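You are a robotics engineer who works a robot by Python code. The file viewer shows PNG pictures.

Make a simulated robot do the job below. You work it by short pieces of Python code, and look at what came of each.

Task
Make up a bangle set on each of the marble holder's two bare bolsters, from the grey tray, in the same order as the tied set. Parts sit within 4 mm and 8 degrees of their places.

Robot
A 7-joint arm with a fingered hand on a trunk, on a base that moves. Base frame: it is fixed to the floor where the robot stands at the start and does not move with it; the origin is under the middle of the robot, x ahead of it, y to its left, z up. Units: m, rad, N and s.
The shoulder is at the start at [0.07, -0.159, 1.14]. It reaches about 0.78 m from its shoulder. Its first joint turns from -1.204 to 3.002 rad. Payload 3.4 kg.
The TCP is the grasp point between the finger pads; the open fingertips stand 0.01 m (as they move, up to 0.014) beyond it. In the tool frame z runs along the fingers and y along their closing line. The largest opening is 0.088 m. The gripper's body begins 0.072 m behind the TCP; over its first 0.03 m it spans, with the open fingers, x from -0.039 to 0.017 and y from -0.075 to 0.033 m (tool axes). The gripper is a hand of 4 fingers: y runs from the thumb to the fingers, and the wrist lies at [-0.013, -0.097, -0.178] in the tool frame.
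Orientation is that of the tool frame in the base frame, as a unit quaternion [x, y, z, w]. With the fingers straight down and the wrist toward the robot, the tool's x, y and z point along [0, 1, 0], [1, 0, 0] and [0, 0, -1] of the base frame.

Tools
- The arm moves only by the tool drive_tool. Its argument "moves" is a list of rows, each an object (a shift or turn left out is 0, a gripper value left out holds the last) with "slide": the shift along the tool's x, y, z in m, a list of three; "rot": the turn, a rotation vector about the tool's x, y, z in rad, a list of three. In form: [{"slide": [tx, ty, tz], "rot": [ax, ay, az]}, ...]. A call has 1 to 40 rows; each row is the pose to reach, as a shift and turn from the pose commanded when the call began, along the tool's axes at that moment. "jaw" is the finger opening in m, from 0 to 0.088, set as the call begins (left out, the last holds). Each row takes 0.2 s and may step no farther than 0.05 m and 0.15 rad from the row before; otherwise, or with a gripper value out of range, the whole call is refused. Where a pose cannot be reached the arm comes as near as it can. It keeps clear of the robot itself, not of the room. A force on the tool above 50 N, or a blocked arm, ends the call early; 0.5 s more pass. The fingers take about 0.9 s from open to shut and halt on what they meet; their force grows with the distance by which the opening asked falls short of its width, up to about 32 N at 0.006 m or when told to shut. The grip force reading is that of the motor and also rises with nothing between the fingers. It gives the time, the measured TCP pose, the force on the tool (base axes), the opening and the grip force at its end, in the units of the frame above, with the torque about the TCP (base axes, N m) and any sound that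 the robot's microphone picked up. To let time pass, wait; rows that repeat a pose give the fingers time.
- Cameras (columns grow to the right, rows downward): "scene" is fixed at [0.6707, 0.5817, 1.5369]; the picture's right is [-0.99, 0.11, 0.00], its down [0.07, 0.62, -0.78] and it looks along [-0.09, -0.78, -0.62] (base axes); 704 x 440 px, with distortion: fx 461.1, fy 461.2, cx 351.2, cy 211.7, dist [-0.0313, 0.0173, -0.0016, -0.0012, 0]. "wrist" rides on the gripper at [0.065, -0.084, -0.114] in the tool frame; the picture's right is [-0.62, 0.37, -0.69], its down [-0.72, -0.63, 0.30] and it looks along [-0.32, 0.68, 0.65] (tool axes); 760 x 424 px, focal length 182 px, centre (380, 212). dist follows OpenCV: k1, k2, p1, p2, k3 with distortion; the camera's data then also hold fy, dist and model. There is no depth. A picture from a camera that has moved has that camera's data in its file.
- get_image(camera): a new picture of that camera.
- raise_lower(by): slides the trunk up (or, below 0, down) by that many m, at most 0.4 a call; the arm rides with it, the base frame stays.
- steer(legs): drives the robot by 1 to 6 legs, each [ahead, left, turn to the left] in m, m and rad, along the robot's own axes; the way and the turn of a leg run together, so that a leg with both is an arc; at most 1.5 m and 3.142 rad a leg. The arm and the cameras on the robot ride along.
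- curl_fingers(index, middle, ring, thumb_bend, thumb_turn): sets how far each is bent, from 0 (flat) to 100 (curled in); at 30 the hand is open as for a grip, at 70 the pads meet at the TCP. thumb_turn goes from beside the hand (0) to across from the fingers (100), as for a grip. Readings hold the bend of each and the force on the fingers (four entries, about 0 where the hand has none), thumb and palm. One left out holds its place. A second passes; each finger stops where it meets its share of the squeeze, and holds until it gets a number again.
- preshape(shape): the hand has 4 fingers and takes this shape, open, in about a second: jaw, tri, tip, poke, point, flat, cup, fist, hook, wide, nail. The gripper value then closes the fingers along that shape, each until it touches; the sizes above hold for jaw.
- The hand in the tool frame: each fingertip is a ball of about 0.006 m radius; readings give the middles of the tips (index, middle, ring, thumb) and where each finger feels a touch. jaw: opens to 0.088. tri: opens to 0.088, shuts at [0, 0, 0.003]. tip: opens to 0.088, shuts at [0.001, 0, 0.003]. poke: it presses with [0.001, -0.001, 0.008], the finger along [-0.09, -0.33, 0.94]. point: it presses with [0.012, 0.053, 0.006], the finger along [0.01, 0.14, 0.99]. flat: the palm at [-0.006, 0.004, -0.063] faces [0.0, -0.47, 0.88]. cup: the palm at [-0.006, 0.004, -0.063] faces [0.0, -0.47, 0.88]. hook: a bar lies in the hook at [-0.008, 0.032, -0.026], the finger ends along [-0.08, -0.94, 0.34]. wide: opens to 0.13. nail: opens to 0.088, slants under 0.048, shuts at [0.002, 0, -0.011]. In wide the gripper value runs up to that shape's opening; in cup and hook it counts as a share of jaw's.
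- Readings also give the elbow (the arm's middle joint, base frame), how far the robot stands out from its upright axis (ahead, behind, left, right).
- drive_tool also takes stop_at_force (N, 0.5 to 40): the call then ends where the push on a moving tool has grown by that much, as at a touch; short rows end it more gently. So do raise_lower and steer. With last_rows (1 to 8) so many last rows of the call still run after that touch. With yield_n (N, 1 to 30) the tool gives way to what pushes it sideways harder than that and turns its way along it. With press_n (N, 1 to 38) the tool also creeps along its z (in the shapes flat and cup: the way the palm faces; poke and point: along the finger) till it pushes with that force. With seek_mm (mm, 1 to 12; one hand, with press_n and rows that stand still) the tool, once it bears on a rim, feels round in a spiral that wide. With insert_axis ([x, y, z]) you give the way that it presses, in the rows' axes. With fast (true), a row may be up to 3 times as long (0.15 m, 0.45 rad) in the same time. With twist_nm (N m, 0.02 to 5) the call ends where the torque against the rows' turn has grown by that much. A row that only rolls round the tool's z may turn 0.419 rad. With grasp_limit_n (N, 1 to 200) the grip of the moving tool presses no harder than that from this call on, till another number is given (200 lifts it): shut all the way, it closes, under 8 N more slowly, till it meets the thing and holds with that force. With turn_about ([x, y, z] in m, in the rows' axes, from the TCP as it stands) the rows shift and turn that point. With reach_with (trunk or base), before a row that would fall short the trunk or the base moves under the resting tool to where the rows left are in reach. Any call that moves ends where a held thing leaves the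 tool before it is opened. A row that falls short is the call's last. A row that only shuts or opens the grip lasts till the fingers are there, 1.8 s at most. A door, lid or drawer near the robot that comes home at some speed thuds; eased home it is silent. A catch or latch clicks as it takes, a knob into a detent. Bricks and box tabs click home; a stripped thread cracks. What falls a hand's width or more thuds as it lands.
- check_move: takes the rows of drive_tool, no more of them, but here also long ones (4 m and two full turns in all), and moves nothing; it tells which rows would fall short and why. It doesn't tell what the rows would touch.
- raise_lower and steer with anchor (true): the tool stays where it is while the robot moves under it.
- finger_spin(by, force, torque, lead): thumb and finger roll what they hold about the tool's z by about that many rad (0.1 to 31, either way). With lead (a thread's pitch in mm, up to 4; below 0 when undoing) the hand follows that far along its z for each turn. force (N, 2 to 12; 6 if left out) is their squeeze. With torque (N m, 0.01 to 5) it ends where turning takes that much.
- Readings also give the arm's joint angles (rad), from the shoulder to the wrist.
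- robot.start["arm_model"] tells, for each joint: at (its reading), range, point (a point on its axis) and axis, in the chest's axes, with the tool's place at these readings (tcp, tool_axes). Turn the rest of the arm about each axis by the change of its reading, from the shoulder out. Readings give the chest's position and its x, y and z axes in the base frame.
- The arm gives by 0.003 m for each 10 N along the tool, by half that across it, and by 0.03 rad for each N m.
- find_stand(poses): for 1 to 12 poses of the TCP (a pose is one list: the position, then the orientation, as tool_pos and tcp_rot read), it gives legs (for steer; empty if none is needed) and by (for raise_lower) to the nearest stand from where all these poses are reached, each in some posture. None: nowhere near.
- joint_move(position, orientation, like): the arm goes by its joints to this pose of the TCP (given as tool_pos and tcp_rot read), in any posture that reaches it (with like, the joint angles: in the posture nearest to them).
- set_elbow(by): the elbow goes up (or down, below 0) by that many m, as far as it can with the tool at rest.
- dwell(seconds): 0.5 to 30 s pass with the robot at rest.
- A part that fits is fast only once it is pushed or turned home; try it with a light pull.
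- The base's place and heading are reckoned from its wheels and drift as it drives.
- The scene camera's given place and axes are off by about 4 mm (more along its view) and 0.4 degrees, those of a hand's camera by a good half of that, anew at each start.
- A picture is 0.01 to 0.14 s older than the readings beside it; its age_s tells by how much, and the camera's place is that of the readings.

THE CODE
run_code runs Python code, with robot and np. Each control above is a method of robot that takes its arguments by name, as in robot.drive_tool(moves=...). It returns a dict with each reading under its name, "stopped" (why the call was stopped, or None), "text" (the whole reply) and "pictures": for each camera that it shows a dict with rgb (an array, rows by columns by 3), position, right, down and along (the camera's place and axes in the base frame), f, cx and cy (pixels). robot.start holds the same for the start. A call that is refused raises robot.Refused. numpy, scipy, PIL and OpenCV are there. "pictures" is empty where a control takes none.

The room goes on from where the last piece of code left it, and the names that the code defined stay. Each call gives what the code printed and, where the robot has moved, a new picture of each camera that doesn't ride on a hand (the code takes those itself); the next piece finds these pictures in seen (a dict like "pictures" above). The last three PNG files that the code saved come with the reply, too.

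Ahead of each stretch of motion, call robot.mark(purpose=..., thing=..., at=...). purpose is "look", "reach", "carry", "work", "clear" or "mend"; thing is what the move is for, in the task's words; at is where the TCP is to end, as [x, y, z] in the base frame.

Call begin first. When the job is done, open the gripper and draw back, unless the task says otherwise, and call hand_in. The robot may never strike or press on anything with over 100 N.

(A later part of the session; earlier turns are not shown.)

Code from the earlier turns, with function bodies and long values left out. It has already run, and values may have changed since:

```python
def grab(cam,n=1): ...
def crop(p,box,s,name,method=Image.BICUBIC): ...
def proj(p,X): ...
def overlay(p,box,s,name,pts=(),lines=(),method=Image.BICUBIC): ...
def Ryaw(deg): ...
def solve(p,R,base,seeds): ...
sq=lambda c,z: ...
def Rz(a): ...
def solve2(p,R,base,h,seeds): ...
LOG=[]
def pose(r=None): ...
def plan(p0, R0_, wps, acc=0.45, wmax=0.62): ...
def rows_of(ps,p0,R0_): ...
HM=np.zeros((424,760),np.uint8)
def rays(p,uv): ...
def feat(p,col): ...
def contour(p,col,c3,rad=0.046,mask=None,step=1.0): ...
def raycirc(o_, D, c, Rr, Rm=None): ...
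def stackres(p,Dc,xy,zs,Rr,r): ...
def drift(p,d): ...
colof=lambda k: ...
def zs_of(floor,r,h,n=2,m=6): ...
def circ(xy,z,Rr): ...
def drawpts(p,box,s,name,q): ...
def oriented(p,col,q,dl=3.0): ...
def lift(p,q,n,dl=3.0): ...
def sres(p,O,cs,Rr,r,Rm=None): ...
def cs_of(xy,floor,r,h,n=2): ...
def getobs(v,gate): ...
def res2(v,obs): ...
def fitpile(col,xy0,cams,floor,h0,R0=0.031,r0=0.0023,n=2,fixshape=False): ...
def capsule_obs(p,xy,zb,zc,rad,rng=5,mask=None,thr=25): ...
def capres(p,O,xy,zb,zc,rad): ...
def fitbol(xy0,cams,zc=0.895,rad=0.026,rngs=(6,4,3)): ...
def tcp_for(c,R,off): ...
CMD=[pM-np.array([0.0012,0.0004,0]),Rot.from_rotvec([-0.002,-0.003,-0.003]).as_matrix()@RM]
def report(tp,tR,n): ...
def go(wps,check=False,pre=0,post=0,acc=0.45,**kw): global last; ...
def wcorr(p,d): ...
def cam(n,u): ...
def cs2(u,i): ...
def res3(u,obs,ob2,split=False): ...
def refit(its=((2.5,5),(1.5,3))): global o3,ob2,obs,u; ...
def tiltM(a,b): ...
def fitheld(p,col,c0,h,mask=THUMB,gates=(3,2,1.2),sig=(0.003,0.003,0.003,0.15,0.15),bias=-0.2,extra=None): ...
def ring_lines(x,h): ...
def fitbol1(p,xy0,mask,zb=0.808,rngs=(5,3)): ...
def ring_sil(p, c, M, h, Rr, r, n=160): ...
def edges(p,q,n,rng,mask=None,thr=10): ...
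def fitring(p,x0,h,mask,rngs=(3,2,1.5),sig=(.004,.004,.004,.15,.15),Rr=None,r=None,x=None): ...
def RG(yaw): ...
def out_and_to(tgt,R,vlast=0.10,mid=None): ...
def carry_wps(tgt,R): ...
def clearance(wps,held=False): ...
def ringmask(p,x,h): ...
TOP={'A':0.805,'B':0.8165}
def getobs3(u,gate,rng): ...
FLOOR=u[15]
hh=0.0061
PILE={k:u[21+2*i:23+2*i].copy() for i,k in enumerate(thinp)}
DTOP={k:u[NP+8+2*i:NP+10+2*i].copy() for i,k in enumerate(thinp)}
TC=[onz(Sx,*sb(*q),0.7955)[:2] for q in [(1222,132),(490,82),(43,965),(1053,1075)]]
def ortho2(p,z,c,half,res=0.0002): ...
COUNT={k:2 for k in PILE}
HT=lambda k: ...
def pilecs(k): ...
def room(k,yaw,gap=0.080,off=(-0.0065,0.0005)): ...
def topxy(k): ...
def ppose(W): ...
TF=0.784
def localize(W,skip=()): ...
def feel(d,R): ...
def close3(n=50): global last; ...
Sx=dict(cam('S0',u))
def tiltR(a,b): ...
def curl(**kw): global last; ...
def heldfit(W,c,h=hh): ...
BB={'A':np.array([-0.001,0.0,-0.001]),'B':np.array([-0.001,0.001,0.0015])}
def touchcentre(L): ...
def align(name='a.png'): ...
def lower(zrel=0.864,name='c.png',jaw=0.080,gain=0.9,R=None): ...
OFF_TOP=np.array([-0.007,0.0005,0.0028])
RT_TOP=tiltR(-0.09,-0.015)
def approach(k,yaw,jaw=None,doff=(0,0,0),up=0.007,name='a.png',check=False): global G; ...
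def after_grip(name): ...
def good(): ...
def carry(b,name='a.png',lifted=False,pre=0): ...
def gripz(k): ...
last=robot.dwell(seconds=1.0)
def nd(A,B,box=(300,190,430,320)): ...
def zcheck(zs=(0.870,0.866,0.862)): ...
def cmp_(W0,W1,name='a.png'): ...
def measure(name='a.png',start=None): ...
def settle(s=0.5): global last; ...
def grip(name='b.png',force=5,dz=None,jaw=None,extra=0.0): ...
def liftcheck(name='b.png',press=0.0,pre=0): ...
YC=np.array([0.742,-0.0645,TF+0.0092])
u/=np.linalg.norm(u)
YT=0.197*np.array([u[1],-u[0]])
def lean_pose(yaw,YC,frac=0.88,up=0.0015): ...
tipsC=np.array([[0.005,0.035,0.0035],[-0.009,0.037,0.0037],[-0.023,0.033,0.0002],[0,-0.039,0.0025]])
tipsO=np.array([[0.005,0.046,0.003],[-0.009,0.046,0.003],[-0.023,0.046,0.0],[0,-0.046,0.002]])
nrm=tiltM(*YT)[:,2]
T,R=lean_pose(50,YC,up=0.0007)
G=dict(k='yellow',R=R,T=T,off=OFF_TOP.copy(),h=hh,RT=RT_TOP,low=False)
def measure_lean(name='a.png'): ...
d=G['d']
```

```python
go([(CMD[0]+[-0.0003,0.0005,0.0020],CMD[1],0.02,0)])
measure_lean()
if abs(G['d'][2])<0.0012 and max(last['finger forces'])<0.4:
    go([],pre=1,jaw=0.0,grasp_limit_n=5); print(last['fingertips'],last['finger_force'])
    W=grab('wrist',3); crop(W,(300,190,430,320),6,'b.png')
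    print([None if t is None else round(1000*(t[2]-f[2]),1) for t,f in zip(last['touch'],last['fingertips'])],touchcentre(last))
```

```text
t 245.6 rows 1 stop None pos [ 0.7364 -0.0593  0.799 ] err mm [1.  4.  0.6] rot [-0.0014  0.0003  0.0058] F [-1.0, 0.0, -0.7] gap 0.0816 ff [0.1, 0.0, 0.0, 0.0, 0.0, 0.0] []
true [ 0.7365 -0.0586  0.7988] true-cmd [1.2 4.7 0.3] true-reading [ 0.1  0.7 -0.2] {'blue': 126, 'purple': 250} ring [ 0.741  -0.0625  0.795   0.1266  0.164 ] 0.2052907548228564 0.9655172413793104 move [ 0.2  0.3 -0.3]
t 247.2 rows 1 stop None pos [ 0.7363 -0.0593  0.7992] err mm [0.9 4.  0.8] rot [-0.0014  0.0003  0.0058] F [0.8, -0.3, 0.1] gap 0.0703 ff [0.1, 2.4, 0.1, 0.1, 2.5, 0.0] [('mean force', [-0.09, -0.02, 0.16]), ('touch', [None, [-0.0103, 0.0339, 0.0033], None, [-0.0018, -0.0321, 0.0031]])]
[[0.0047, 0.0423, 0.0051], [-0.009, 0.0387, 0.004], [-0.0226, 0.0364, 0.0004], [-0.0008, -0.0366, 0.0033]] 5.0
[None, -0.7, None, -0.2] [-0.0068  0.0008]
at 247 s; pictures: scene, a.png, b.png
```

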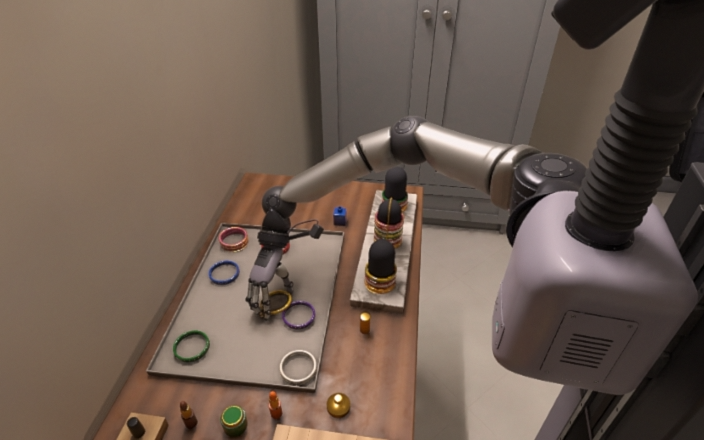

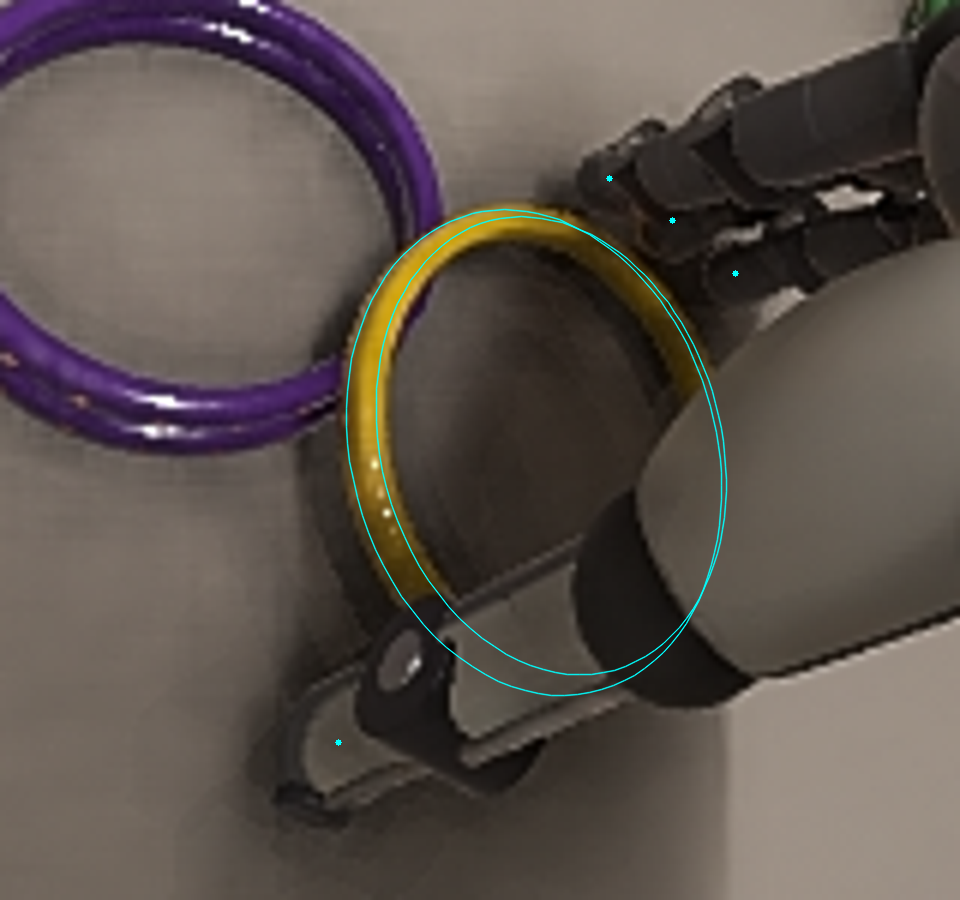

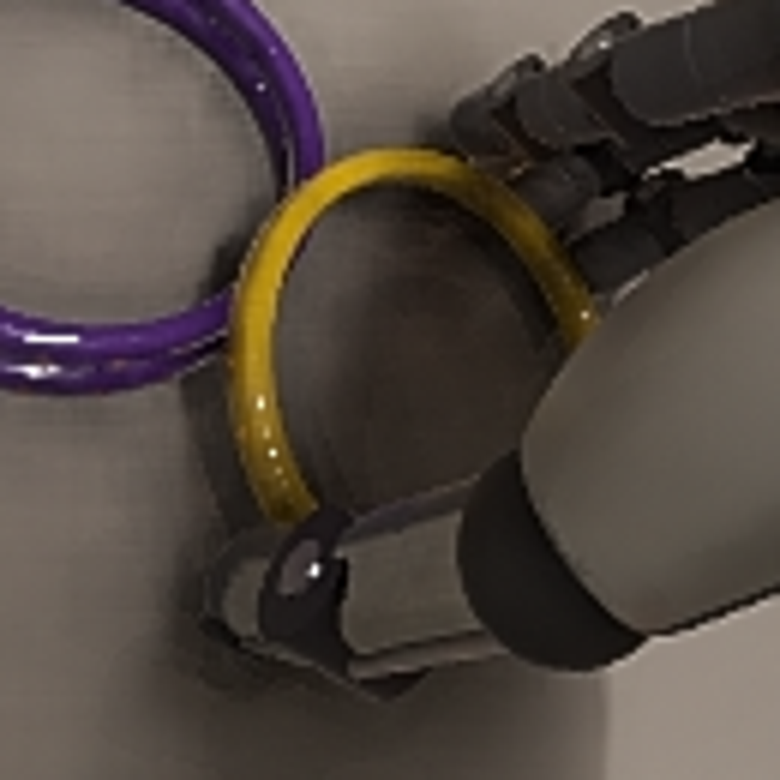

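```python
go([],pre=3); print(last['fingertips'],last['finger_force'],last['bend'])
W=grab('wrist',3); crop(W,(300,190,430,320),6,'b.png')
print([None if t is None else round(1000*(t[2]-f[2]),1) for t,f in zip(last['touch'],last['fingertips'])],touchcentre(last))
```

```text
t 247.8 rows 3 stop None pos [ 0.7362 -0.0593  0.7992] err mm [0.8 4.  0.8] rot [-0.0014  0.0003  0.0058] F [0.2, 0.3, 0.0] gap 0.0697 ff [0.1, 2.4, 0.2, 0.1, 2.5, 0.1] [('mean force', [0.05, 0.36, -0.26]), ('touch', [None, [-0.0102, 0.0339, 0.0033], None, [-0.0021, -0.0316, 0.0032]])]
[[0.0051, 0.042, 0.0037], [-0.009, 0.0387, 0.004], [-0.0226, 0.0364, 0.0004], [-0.0008, -0.0366, 0.0033]] 5.0 [35.0, 40.0, 43.0, 41.0, 99.0]
[None, -0.7, None, -0.1] [-0.0071  0.001 ]
at 248 s; pictures: scene, b.png
```

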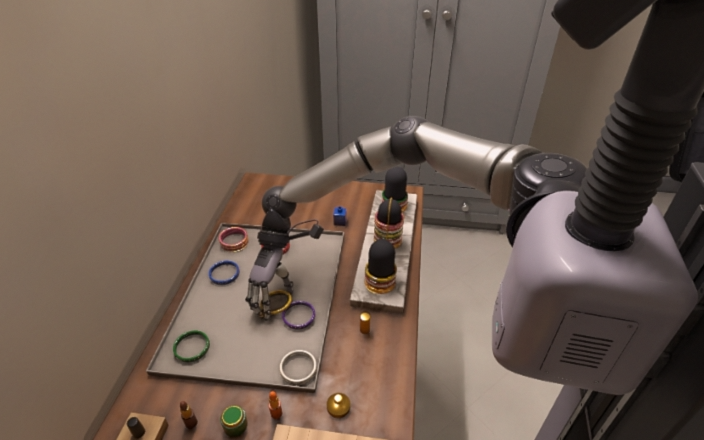

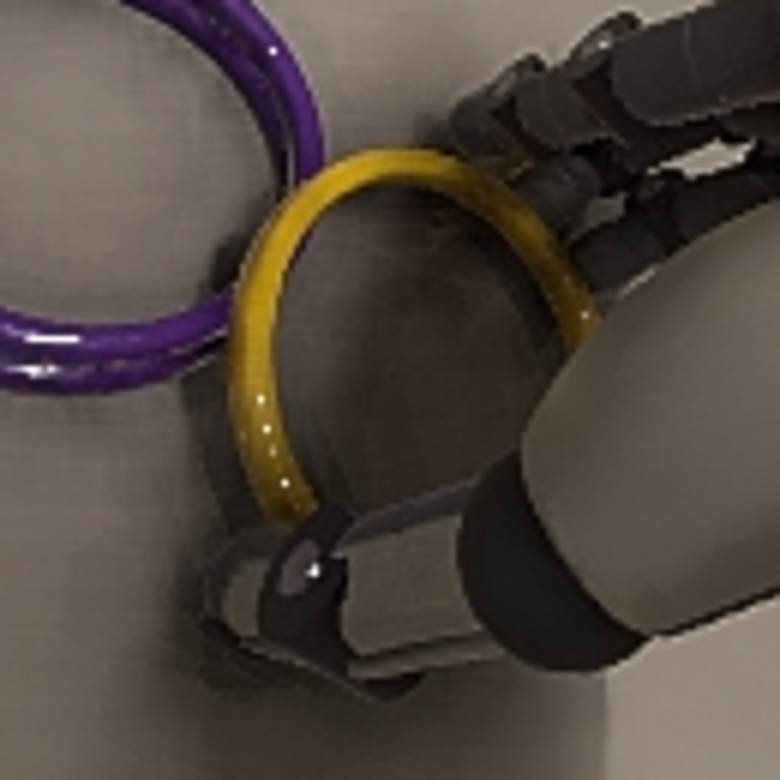

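```python
p0=CMD[0].copy()
robot.mark(purpose='mend',thing='fallen yellow bangle on the grey tray',at=[float(a) for a in p0+[0,0,0.012]])
go([(p0+[0,0,0.004],CMD[1],0.015,0.001),(p0+[0,0,0.012],CMD[1],0.03,0)],acc=0.2,pre=2,jaw=0.0,grasp_limit_n=8); print(last['fingertips'],last['finger_force'],last['bend'])
W=grab('wrist',3); crop(W,(300,190,430,320),6,'b.png')
print([None if t is None else round(1000*(t[2]-f[2]),1) for t,f in zip(last['touch'],last['fingertips'])],touchcentre(last))
print(heldfit(W,[-0.007,0.0,0.003]))
```

```text
t 249.3 rows 5 stop None pos [ 0.737  -0.0598  0.8101] err mm [ 1.6  3.5 -0.3] rot [ 0.0023 -0.0011  0.0053] F [-0.3, -0.2, 0.0] gap 0.0683 ff [0.5, 4.2, 1.3, 0.0, 5.9, 0.0] [('touch', [[0.0044, 0.0329, 0.0008], [-0.01, 0.0353, 0.003], [-0.0219, 0.0311, 0.0002], [-0.0014, -0.0313, 0.0033]])]
[[0.0046, 0.0394, 0.0055], [-0.0083, 0.038, 0.0033], [-0.0226, 0.0364, 0.0004], [0.0007, -0.0349, 0.0026]] 7.8 [37.0, 40.0, 44.0, 42.0, 99.0]
[-4.7, -0.3, -0.2, 0.7] [-0.0067  0.0018]
(array([-0.0078,  0.0004,  0.002 ]), array([0.112, 0.154]), 0.2, 0.89)
at 249 s; pictures: scene, b.png
```

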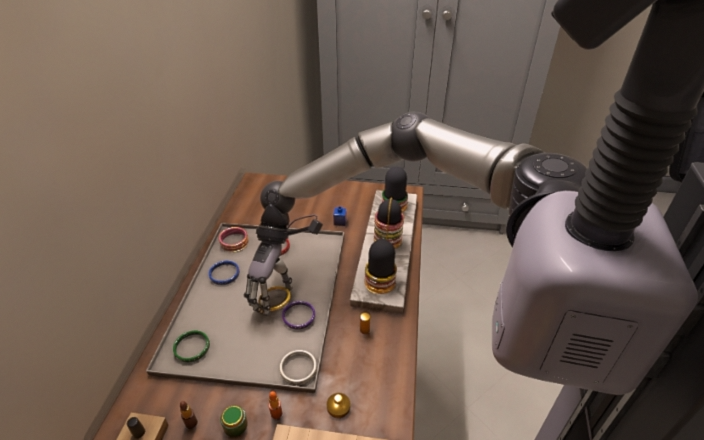

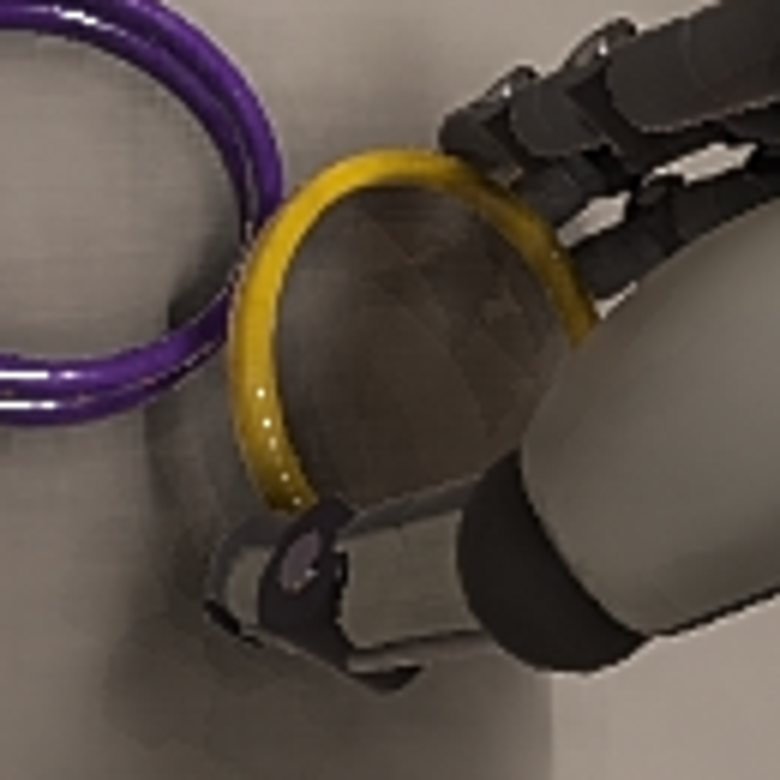

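```python
CMD[0]=CMD[0]+[0.0018,0.0045,0.0007]
G['c']=np.array([-0.0075,0.001,0.0025])
ok=carry('B',lifted=True)
if ok: zcheck()
```

```text
clear {'A': 86, 'B': 3, 'M': 31}
t 253.8 rows 16 stop None pos [ 0.4432 -0.3335  0.9186] err mm [ 0.8 -2.8 -3.2] rot [ 0.0076 -0.003   0.0083] F [-0.3, -1.0, -0.4] gap 0.0681 ff [0.0, 3.7, 1.8, 0.1, 5.1, 0.0] [('touch', [None, [-0.01, 0.0341, 0.0025], [-0.0225, 0.0316, 0.0003], [-0.0022, -0.0309, 0.0032]])]
ring tool [-0.0098 -0.0015 -0.0004] tilt [-0.    0.03] touch c [-0.0087  0.0014] fit 0.19 0.93 | bolster [ 0.4382 -0.3388  0.892 ] 33 | bolster-ring mm [1.8 3.6] bias [ 0.6 -3.  -2.7]
0.87 {'A': 167, 'B': 9, 'M': 78}
0.866 {'A': 166, 'B': 7, 'M': 75}
0.862 {'A': 164, 'B': 5, 'M': 72}
at 254 s; pictures: scene, a.png
```

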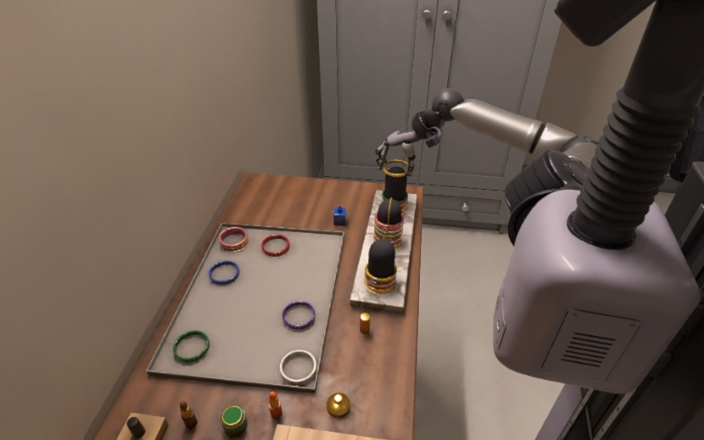

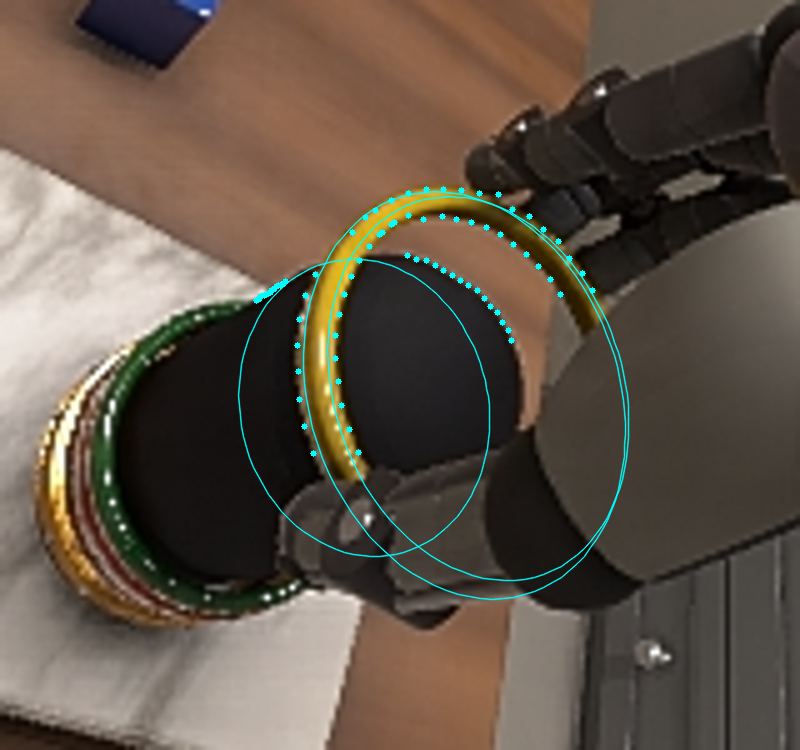

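```python
print(last['elbow'],last['joint angles'])
G['dal']=np.array([0.0008,0.0042])
print(lower(0.863,jaw=0.082,gain=0.9)); print(TOP); print(last['elbow'],last['joint angles'])
for y in (-55,-45,-35):
    G0=G; approach('green2',y,check=True); G=G0
```

```text
[0.1286, -0.1097, 1.0622] [2.128, 2.149, 1.164, 1.819, -1.686, -1.061, -0.093]
t 255.6 rows 6 stop None pos [ 0.4452 -0.3301  0.8636] err mm [ 2.1 -3.2 -2.1] rot [ 0.006  -0.004   0.0064] F [-1.5, 0.0, 0.2] gap 0.0677 ff [0.0, 3.6, 1.5, 0.1, 5.9, 0.0] [('touch', [None, [-0.0093, 0.0336, 0.0026], [-0.0209, 0.0328, 0.0003], [-0.0012, -0.0315, 0.0037]])]
low: bolster-ring mm [-0.1 -1. ] 0 z 0.8637
t 256.8 rows 1 stop None pos [ 0.4457 -0.3301  0.8633] err mm [ 2.6 -3.2 -2.4] rot [ 0.0076 -0.003   0.0083] F [0.3, -0.1, 0.2] gap 0.0795 ff [0.1, 0.0, 0.0, 0.0, 0.0, 0.0] [('mean force', [-0.24, 0.28, -0.13])]
True
{'A': 0.847, 'B': 0.847}
[0.1309, -0.1038, 1.0525] [2.133, 2.164, 1.002, 1.792, -1.719, -0.908, -0.115]
room [ 8 18 27 19] clear {'A': 81, 'B': 10, 'M': 30}
21 every row is in reach
fingertips at the last pose, as now bent (base frame): [[0.937, -0.005, 0.796], [0.926, -0.014, 0.795], [0.915, -0.022, 0.797], [0.879, 0.068, 0.795]]
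room [ 5 13 20 25] clear {'A': 81, 'B': 10, 'M': 30}
21 every row is in reach
fingertips at the last pose, as now bent (base frame): [[0.942, 0.002, 0.796], [0.933, -0.009, 0.795], [0.923, -0.019, 0.797], [0.872, 0.063, 0.795]]
room [ 4  9 14 32] clear {'A': 82, 'B': 10, 'M': 29}
21 every row is in reach
fingertips at the last pose, as now bent (base frame): [[0.945, 0.009, 0.796], [0.938, -0.003, 0.795], [0.93, -0.015, 0.797], [0.866, 0.058, 0.795]]
at 257 s; pictures: scene, c.png
```

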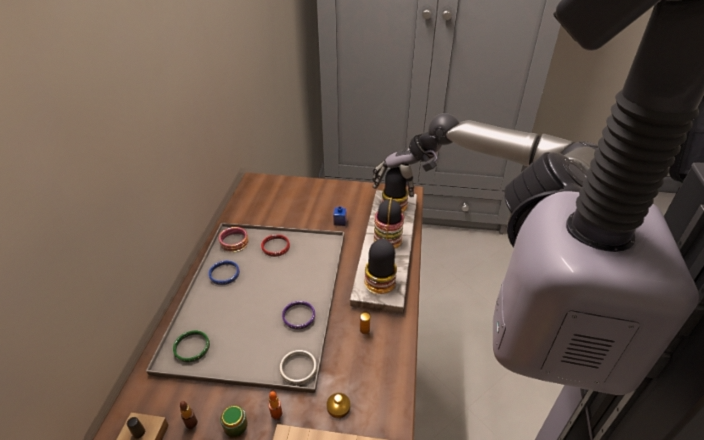

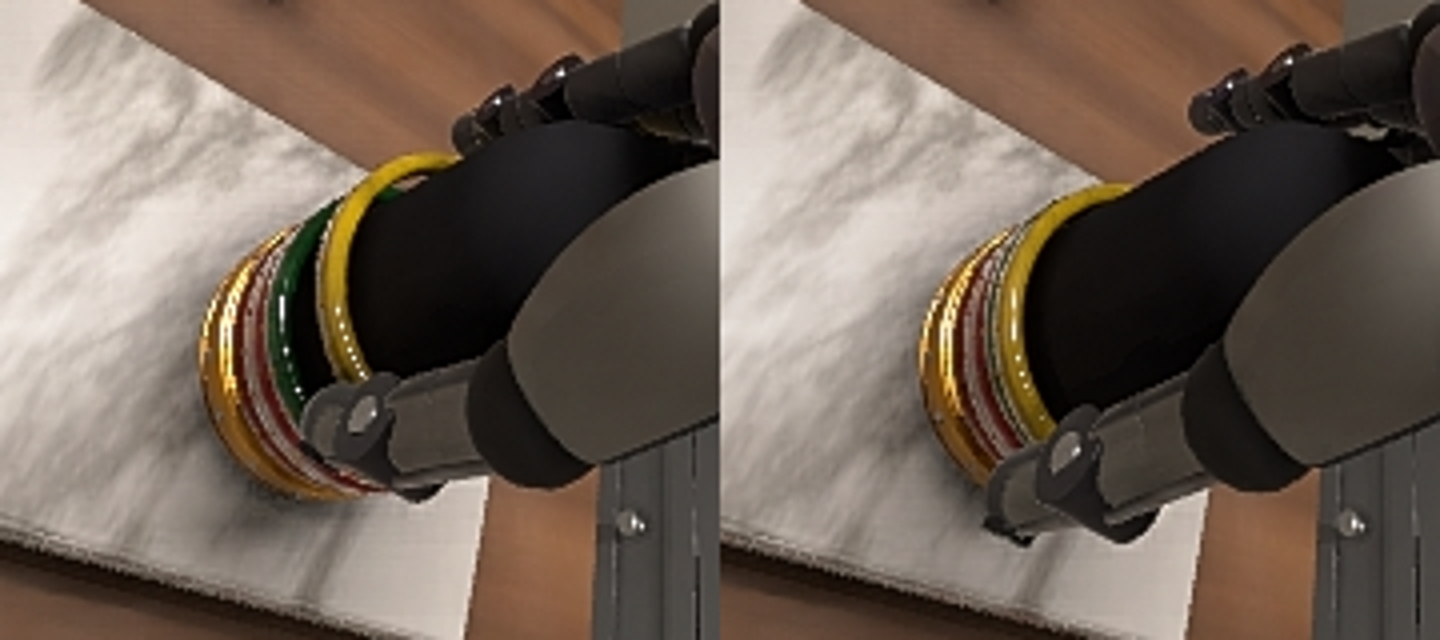

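```python
print([(L['time_s'],L['elbow']) for L in LOG if L['time_s']>168 and 'elbow' in L][::6])
BIAS=np.array([0.0,0.0,0.0])
approach('green2',-55,doff=(0,-0.0015,0),up=0.009); print(last['elbow'],last['fingertips'])
```

```text
[(169.3, [0.1517, -0.102, 1.0067]), (182.1, [0.1525, -0.1027, 1.0006]), (192.8, [0.3707, -0.1889, 1.1662]), (199.4, [0.3935, -0.1837, 1.1684]), (213.2, [0.5065, -0.1206, 1.1512]), (226.9, [0.5255, -0.0992, 1.1552]), (233.7, [0.5236, -0.0997, 1.1512]), (240.6, [0.3675, -0.1742, 1.2306]), (249.3, [0.4557, -0.1539, 1.1096])]
room [ 7 17 26 20] clear {'A': 81, 'B': 10, 'M': 30}
t 262.1 rows 20 stop None pos [0.905  0.0283 0.8072] err mm [-1.9  1.2  0.5] rot [ 0.0027 -0.0055  0.0079] F [-0.8, 0.6, -0.4] gap 0.0795 ff [0.0, 0.1, 0.1, 0.1, 0.0, 0.1] []
true [0.9054 0.0275 0.8073] true-cmd [-1.4  0.3  0.5] true-reading [ 0.4 -0.8  0.1] {'purple': 26, 'green2': 105} | ring-map mm [-0.2  0.2] 0.45 0.68 | move mm [ 1.2 -0.1 -9.5]
[0.5785, -0.0087, 1.1081] [[0.005, 0.0474, 0.0036], [-0.0094, 0.0464, 0.0034], [-0.0231, 0.0465, 0.0], [-0.0005, -0.0474, 0.0021]]
at 262 s; pictures: scene, a.png
```

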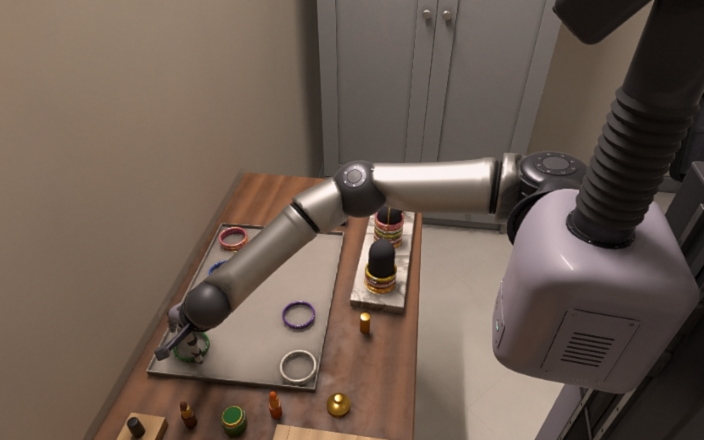

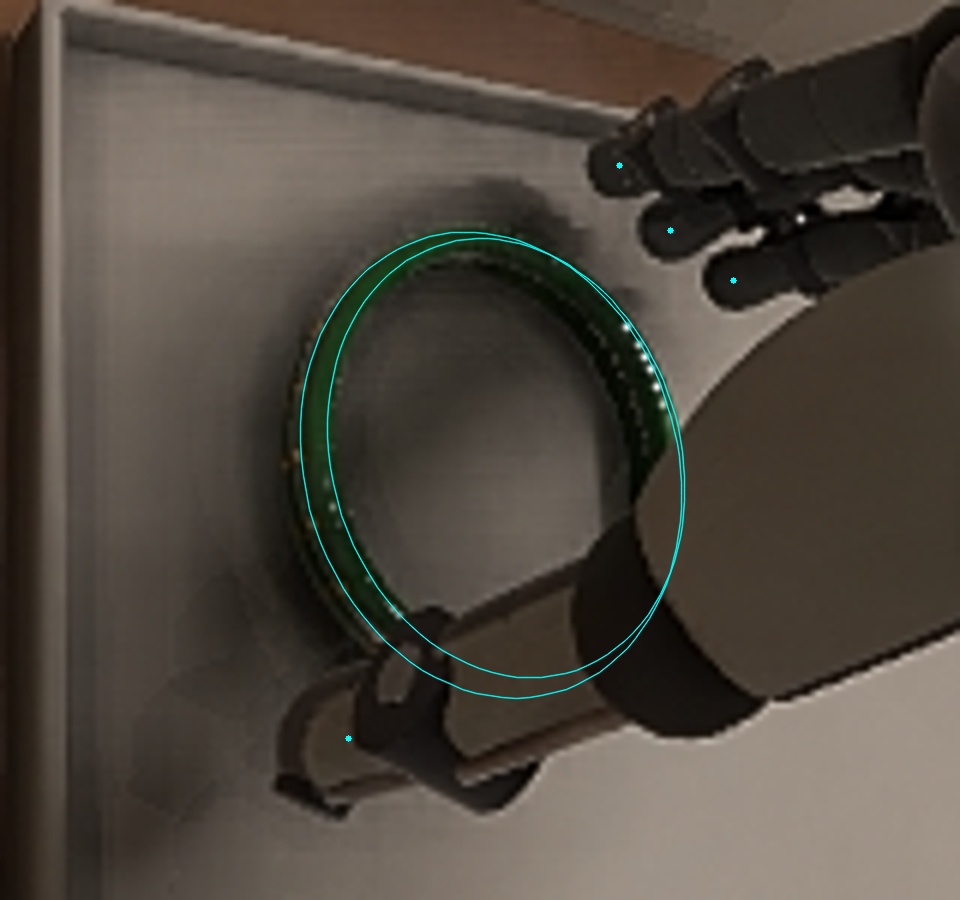

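```python
grip(dz=-0.0005)
```

```text
t 263.2 rows 3 stop None pos [0.9069 0.0269 0.7974] err mm [-1.2 -0.1  0.7] rot [ 0.0047 -0.0048  0.0055] F [0.2, -0.2, -0.9] gap 0.0795 ff [0.0, 0.0, 0.1, 0.0, 0.0, 0.0] []
t 264.7 rows 1 stop None pos [0.9069 0.0268 0.7973] err mm [-1.2 -0.2  0.6] rot [ 0.0047 -0.0048  0.0055] F [-0.6, -0.3, -0.3] gap 0.0601 ff [1.9, 1.7, 1.0, 0.0, 4.2, 0.0] [('mean force', [0.07, -0.18, 0.13]), ('touch', [[0.0043, 0.0299, 0.0031], [-0.0101, 0.0328, 0.0027], [-0.0214, 0.0291, -0.0003], [-0.0014, -0.0342, 0.002]])]
[[0.0045, 0.0343, 0.0027], [-0.0092, 0.0368, 0.0025], [-0.023, 0.0332, 0.0], [0.0005, -0.0385, 0.0024]] 5.1
true [0.907  0.0276 0.797 ] tip centres above floor mm [11.2 10.1 11.2 10.2] contact below centre mm [0.5, 0.3, -0.4, -0.3] ring in tool [-0.0069 -0.0014  0.0014]
at 265 s; pictures: scene, b.png
```

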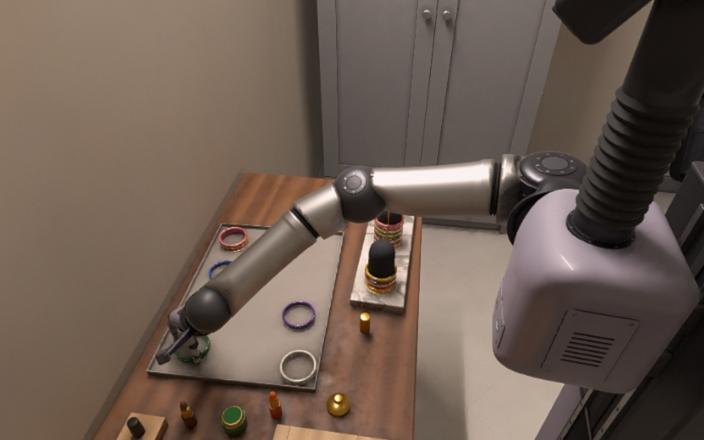

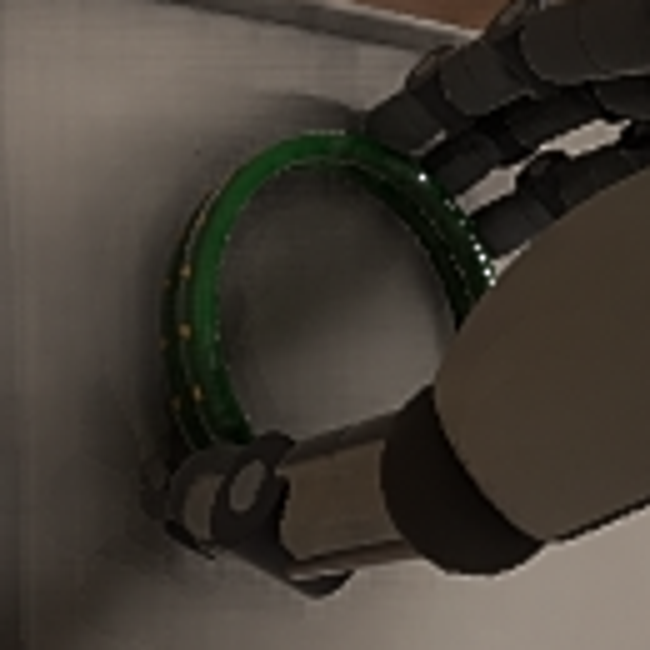

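```python
G['c']=np.array([-0.0075,-0.0015,0.0022]); BB['B']=np.array([0.001,-0.0028,-0.0022])
ok=carry('B')
if ok: zcheck()
```

```text
clear {'A': 85, 'B': 4, 'M': 33}
t 269.9 rows 19 stop None pos [ 0.443  -0.3333  0.9232] err mm [ 0.6 -3.9 -0.9] rot [ 0.004  -0.0005  0.0082] F [-0.6, -0.2, -0.5] gap 0.0594 ff [1.8, 1.6, 0.8, 0.1, 3.9, 0.0] [('touch', [[0.0039, 0.0304, 0.0039], [-0.0098, 0.0329, 0.0024], [-0.0223, 0.0294, -0.0004], [-0.0006, -0.0337, 0.0019]])]
ring tool [-0.0083 -0.0016  0.0027] tilt [ 0.02 -0.04] touch c [-0.0075 -0.0006] fit 0.16 0.95 | bolster [ 0.4372 -0.338   0.8917] 17 | bolster-ring mm [ 0.3 -1. ] bias [ 1.2 -1.2 -1.3]
0.87 {'A': 169, 'B': 8, 'M': 78}
0.866 {'A': 167, 'B': 6, 'M': 75}
0.862 {'A': 166, 'B': 3, 'M': 72}
at 270 s; pictures: scene, a.png
```

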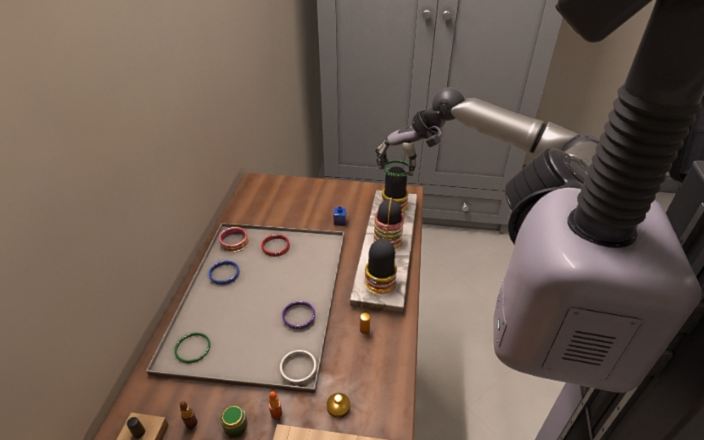

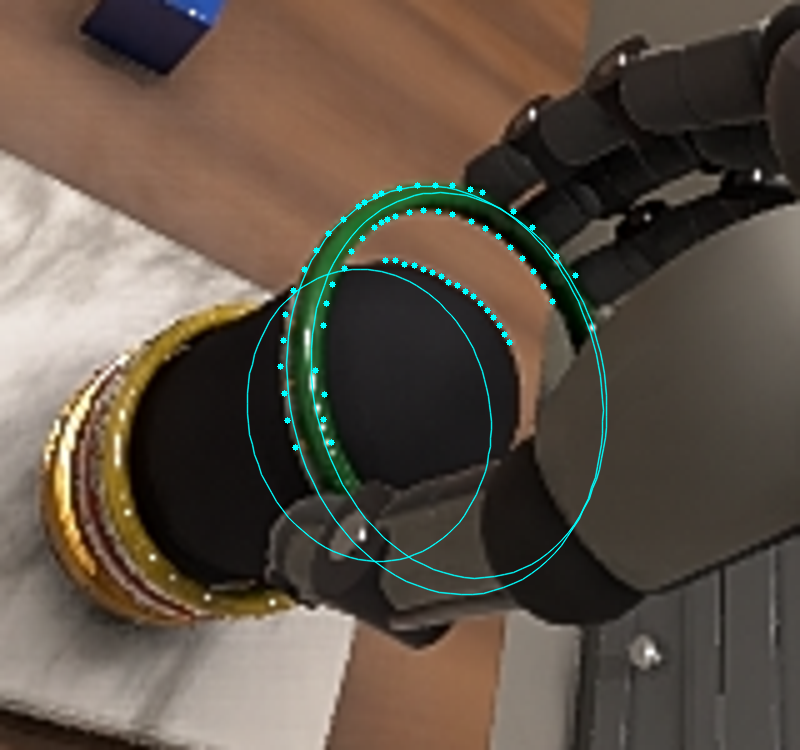

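```python
print(lower(0.862,jaw=0.080,gain=0.6)); print(TOP)
def scenefit(k,name='b.png'):
    Sn=dict(Sx); Sn['rgb']=grab('scene',4)['rgb']; H=COUNT[k]*HT(k); wide=HT(k)>.008
    x,Q,med,fr=fitring(Sn,[*topxy(k),FLOOR+H/2,0,0],H,None,rngs=(3,2,1.5),sig=(.005,.005,.0001,.002,.002),Rr=.0312 if wide else None,r=.0025 if wide else None)
    q=proj(Sn,x[:3]) if 'proj' in globals() else None
    print(k,x[:2].round(4),'vs map mm',((x[:2]-topxy(k))*1000).round(1),round(med,2),round(fr,2)); return x[:2]
xy=scenefit('green2')
for k in ('purple','blue','red1'): scenefit(k)
```

```text
t 271.5 rows 6 stop None pos [ 0.4437 -0.3337  0.86  ] err mm [ 1.1 -3.8 -3.3] rot [ 0.004  -0.0005  0.0082] F [0.3, 0.7, -1.1] gap 0.0593 ff [1.9, 1.5, 0.6, 0.0, 4.1, 0.1] [('touch', [[0.0042, 0.0305, 0.0033], [-0.0095, 0.0327, 0.0024], [-0.0223, 0.0285, -0.0009], [-0.0008, -0.0326, 0.0019]])]
low: bolster-ring mm [-0.6  1.7] 0 z 0.8601
t 272.7 rows 1 stop None pos [ 0.4438 -0.3338  0.8598] err mm [ 1.2 -3.9 -3.5] rot [ 0.004  -0.0005  0.0082] F [-0.5, 0.0, 0.5] gap 0.08 ff [0.1, 0.0, 0.0, 0.0, 0.0, 0.0] [('mean force', [-0.09, 0.22, 0.02])]
True
{'A': 0.847, 'B': 0.8531}
green2 [0.8991 0.0262] vs map mm [-1.9  3.4] 0.16 0.85
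purple [ 0.6956 -0.0217] vs map mm [-0.3  4.4] 0.48 0.61
blue [ 0.8553 -0.1629] vs map mm [-1.3  1.4] 0.3 0.86
red1 [ 0.7423 -0.2372] vs map mm [-0.6  2.2] 0.23 0.9
at 273 s; pictures: scene, c.png
```

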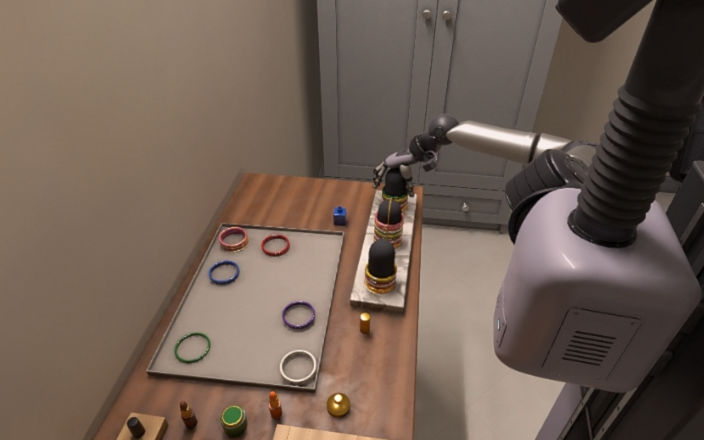

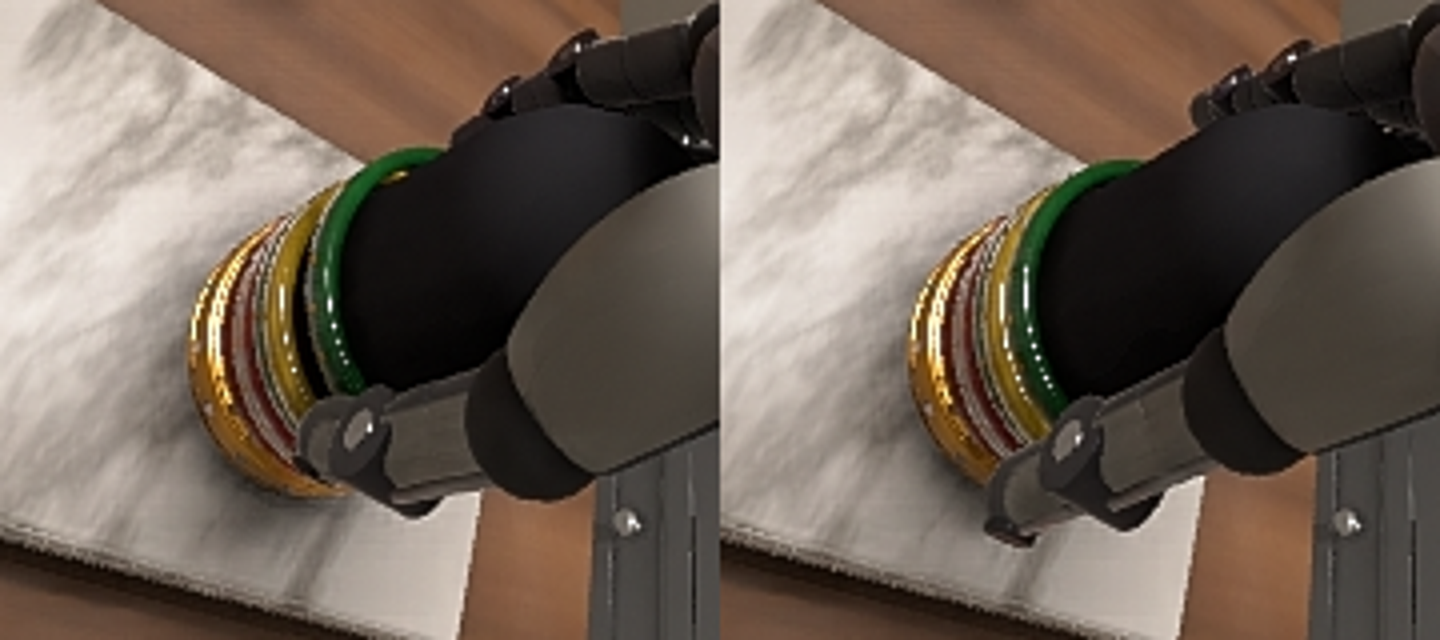

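```python
PILE['green2']=np.array([0.8998,0.0243]); DTOP['green2']=np.zeros(2)
for y in (-65,-58,-50,35,45):
    G0=G; approach('green2',y,check=True); G=G0
print(TC)
```

```text
room [19 30 41 24] clear {'A': 83, 'B': 11, 'M': 30}
21 every row is in reach
fingertips at the last pose, as now bent (base frame): [[0.923, -0.02, 0.796], [0.91, -0.026, 0.797], [0.898, -0.032, 0.802], [0.878, 0.061, 0.791]]
room [14 24 34 28] clear {'A': 83, 'B': 11, 'M': 30}
21 every row is in reach
fingertips at the last pose, as now bent (base frame): [[0.928, -0.017, 0.796], [0.916, -0.024, 0.798], [0.905, -0.032, 0.802], [0.874, 0.059, 0.791]]
room [10 18 27 33] clear {'A': 84, 'B': 11, 'M': 30}
21 every row is in reach
fingertips at the last pose, as now bent (base frame): [[0.934, -0.013, 0.796], [0.923, -0.022, 0.798], [0.912, -0.03, 0.802], [0.869, 0.055, 0.791]]
room [16  9 -2 77] clear {'A': 96, 'B': 11, 'M': 34}
21 every row is in reach
fingertips at the last pose, as now bent (base frame): [[0.939, 0.056, 0.796], [0.947, 0.044, 0.798], [0.955, 0.033, 0.802], [0.867, -0.002, 0.791]]
room [11 15  2 71] clear {'A': 98, 'B': 11, 'M': 34}
22 every row is in reach
fingertips at the last pose, as now bent (base frame): [[0.933, 0.062, 0.796], [0.943, 0.053, 0.798], [0.953, 0.043, 0.802], [0.872, -0.007, 0.791]]
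[array([ 0.5779, -0.2621]), array([ 0.8751, -0.3306]), array([0.9721, 0.0711]), array([0.6735, 0.1436])]
at 273 s; pictures: scene
```

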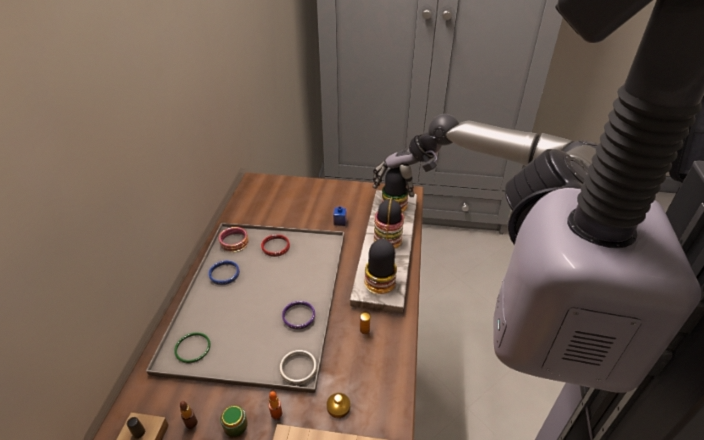

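```python
BIAS=np.array([-0.0012,0.0004,0.0005])
approach('green2',-48); print(last['fingertips'],last['bend'],last['elbow'])
```

```text
room [ 9 17 25 34] clear {'A': 84, 'B': 11, 'M': 30}
t 278.1 rows 20 stop None pos [0.9026 0.0185 0.8025] err mm [ 0.6 -0.  -0.5] rot [ 0.0059 -0.0015  0.0086] F [0.2, -0.6, 0.1] gap 0.0801 ff [0.0, 0.0, 0.0, 0.1, 0.0, 0.0] []
true [0.9015 0.0187 0.8039] true-cmd [-0.5  0.1  0.9] true-reading [-1.1  0.2  1.4] {'red1': 72} | ring-map mm [0.  0.6] 0.29 0.82 | move mm [-0.6  0.8 -7.4]
[[0.0054, 0.0462, 0.0029], [-0.0089, 0.0459, 0.0028], [-0.0232, 0.0473, 0.0001], [-0.0007, -0.0469, 0.0016]] [33.0, 34.0, 33.0, 34.0, 98.0] [0.5808, 0.0079, 1.1009]
at 278 s; pictures: scene, a.png
```

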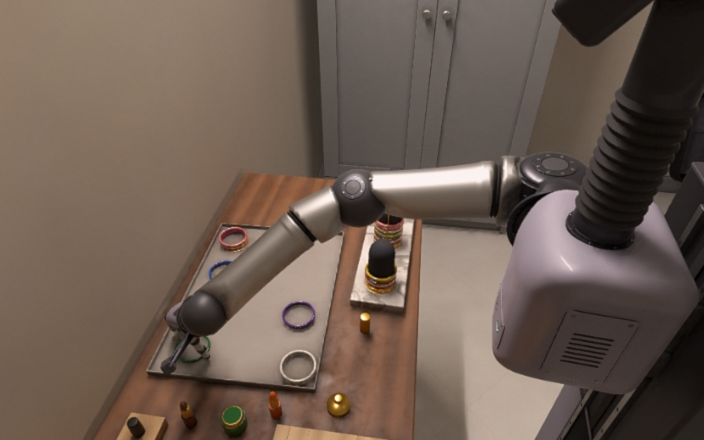

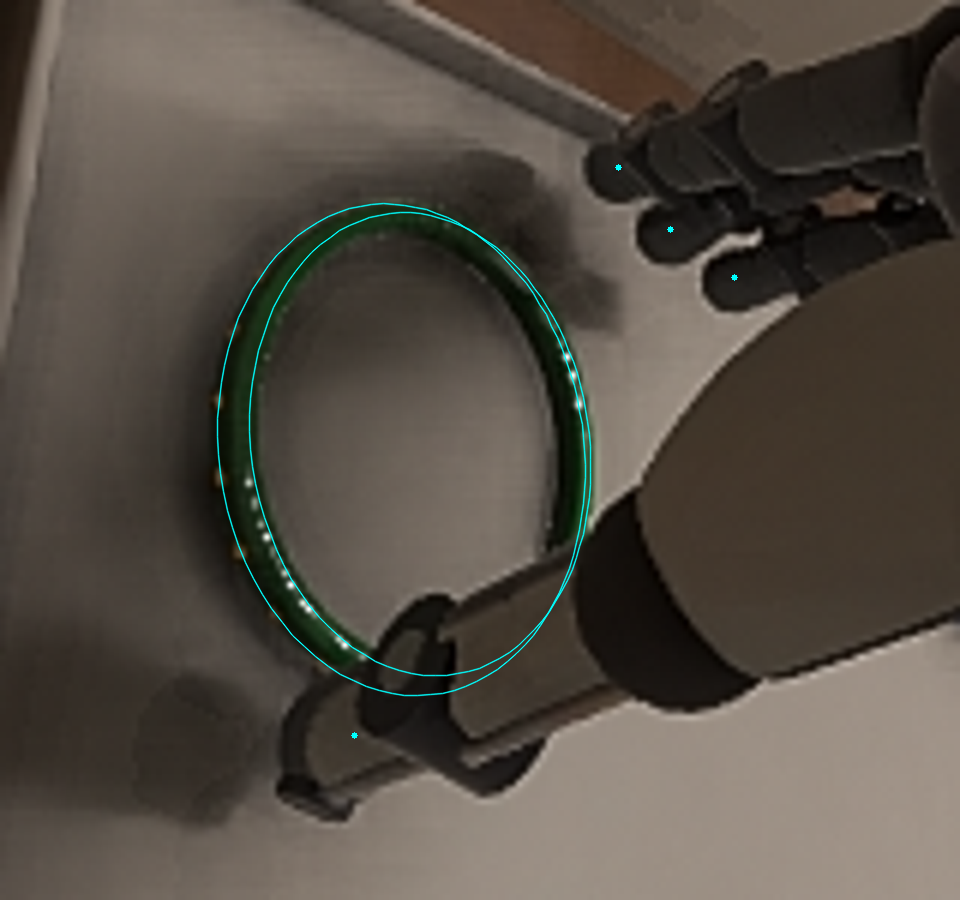

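```python
def pinch(name='b.png',dz=0.0,extra=0.0):
    d=G['d']+np.r_[(G['R']@[0,-extra,0])[:2],0]; e=CMD[0]+d+[0,0,dz]
    go(([(CMD[0]+[d[0],d[1],d[2]*0.2],CMD[1],0.02,0.001)] if np.linalg.norm(d[:2])>0.002 else [])+[(e,CMD[1],0.02,0)],grasp_limit_n=10); print(last['fingertips'])
    if max(last['finger forces'])>0.9: print('touching already'); crop(grab('wrist',3),(300,190,430,320),5,name); return False
    curl(index=60); return finish_pinch(name)
def finish_pinch(name='b.png'):
    ff=last['finger forces']
    if min(ff[0],ff[4])<1.1 and min(ff[0],ff[4])>0.25 and ff[0]<1.1: settle(0.5); ff=last['finger forces']
    if ff[0]<0.25: go([],pre=2); print(last['fingertips'],last['bend'])
    if touchcentre(last) is None: crop(grab('wrist',3),(300,190,430,320),5,name); return False
    after_grip(name); return True
print(pinch(dz=0.0002))
```

```text
t 279.0 rows 2 stop None pos [0.9022 0.0185 0.7955] err mm [ 0.8 -0.8 -0.4] rot [ 0.0059 -0.0015  0.0086] F [0.1, 0.2, 0.2] gap 0.0801 ff [0.0, 0.0, 0.0, 0.0, 0.1, 0.0] []
[[0.0054, 0.0462, 0.0029], [-0.0089, 0.0459, 0.0028], [-0.0232, 0.0473, 0.0001], [-0.0007, -0.0469, 0.0016]]
t 280.5 rows 0 stop None pos [0.902  0.0185 0.7954] err mm [ 0.6 -0.8 -0.5] rot [ 0.0059 -0.0015  0.0086] F [-0.5, 0.4, 0.4] gap 0.064 ff [0.1, 0.0, 0.1, 0.1, 0.1, 0.1] [('mean force', [-0.06, 0.23, 0.01])]
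bend [43.0, 34.0, 33.0, 33.0, 98.0] tips [[0.0062, 0.0324, 0.0067], [-0.0089, 0.0459, 0.0028], [-0.0232, 0.0473, 0.0001], [-0.0007, -0.0469, 0.0016]] motor 0.1
t 281.0 rows 2 stop None pos [0.902  0.0185 0.7954] err mm [ 0.6 -0.8 -0.5] rot [ 0.0059 -0.0015  0.0086] F [0.3, -0.6, 0.2] gap 0.0653 ff [0.1, 0.0, 0.0, 0.0, 0.1, 0.0] [('mean force', [0.0, -0.11, -0.38])]
[[0.0061, 0.0332, 0.0061], [-0.0089, 0.0459, 0.0028], [-0.0232, 0.0473, 0.0001], [-0.0007, -0.0469, 0.0016]] [42.0, 34.0, 33.0, 33.0, 98.0]
False
at 281 s; pictures: scene, b.png
```

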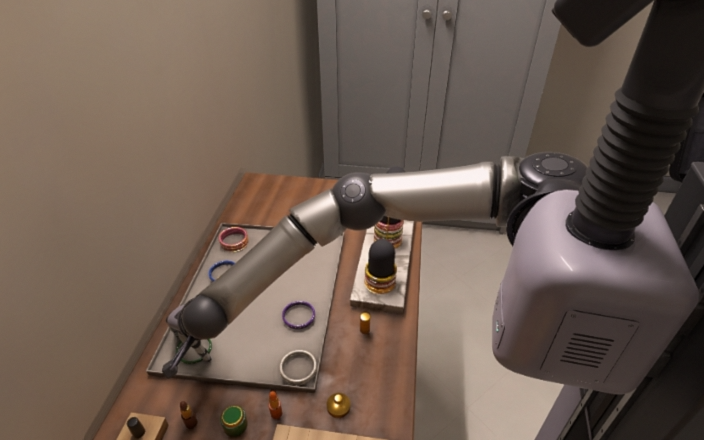

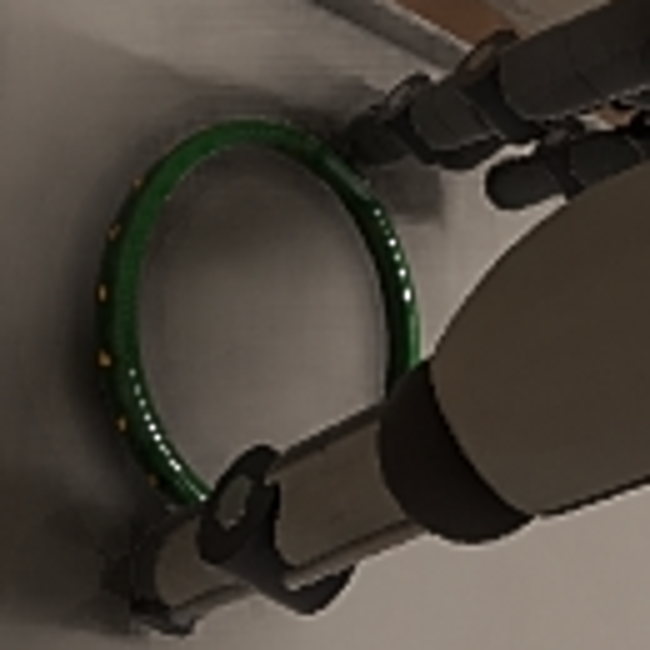

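```python
go([],pre=2,grasp_limit_n=12); print(last['fingertips'],last['bend'],last['finger_force'])
if touchcentre(last) is not None: after_grip('b.png')
else: crop(grab('wrist',3),(300,190,430,320),5,'b.png')
```

```text
t 281.5 rows 2 stop None pos [0.902  0.0185 0.7954] err mm [ 0.6 -0.8 -0.5] rot [ 0.0059 -0.0015  0.0086] F [-0.9, -0.4, 0.2] gap 0.066 ff [0.0, 0.0, 0.0, 0.0, 0.1, 0.1] [('mean force', [0.32, 0.03, 0.36])]
[[0.0061, 0.0332, 0.0061], [-0.0089, 0.0459, 0.0028], [-0.0232, 0.0473, 0.0001], [-0.0007, -0.0469, 0.0016]] [41.0, 34.0, 33.0, 33.0, 98.0] 0.1
at 282 s; pictures: scene, b.png
```

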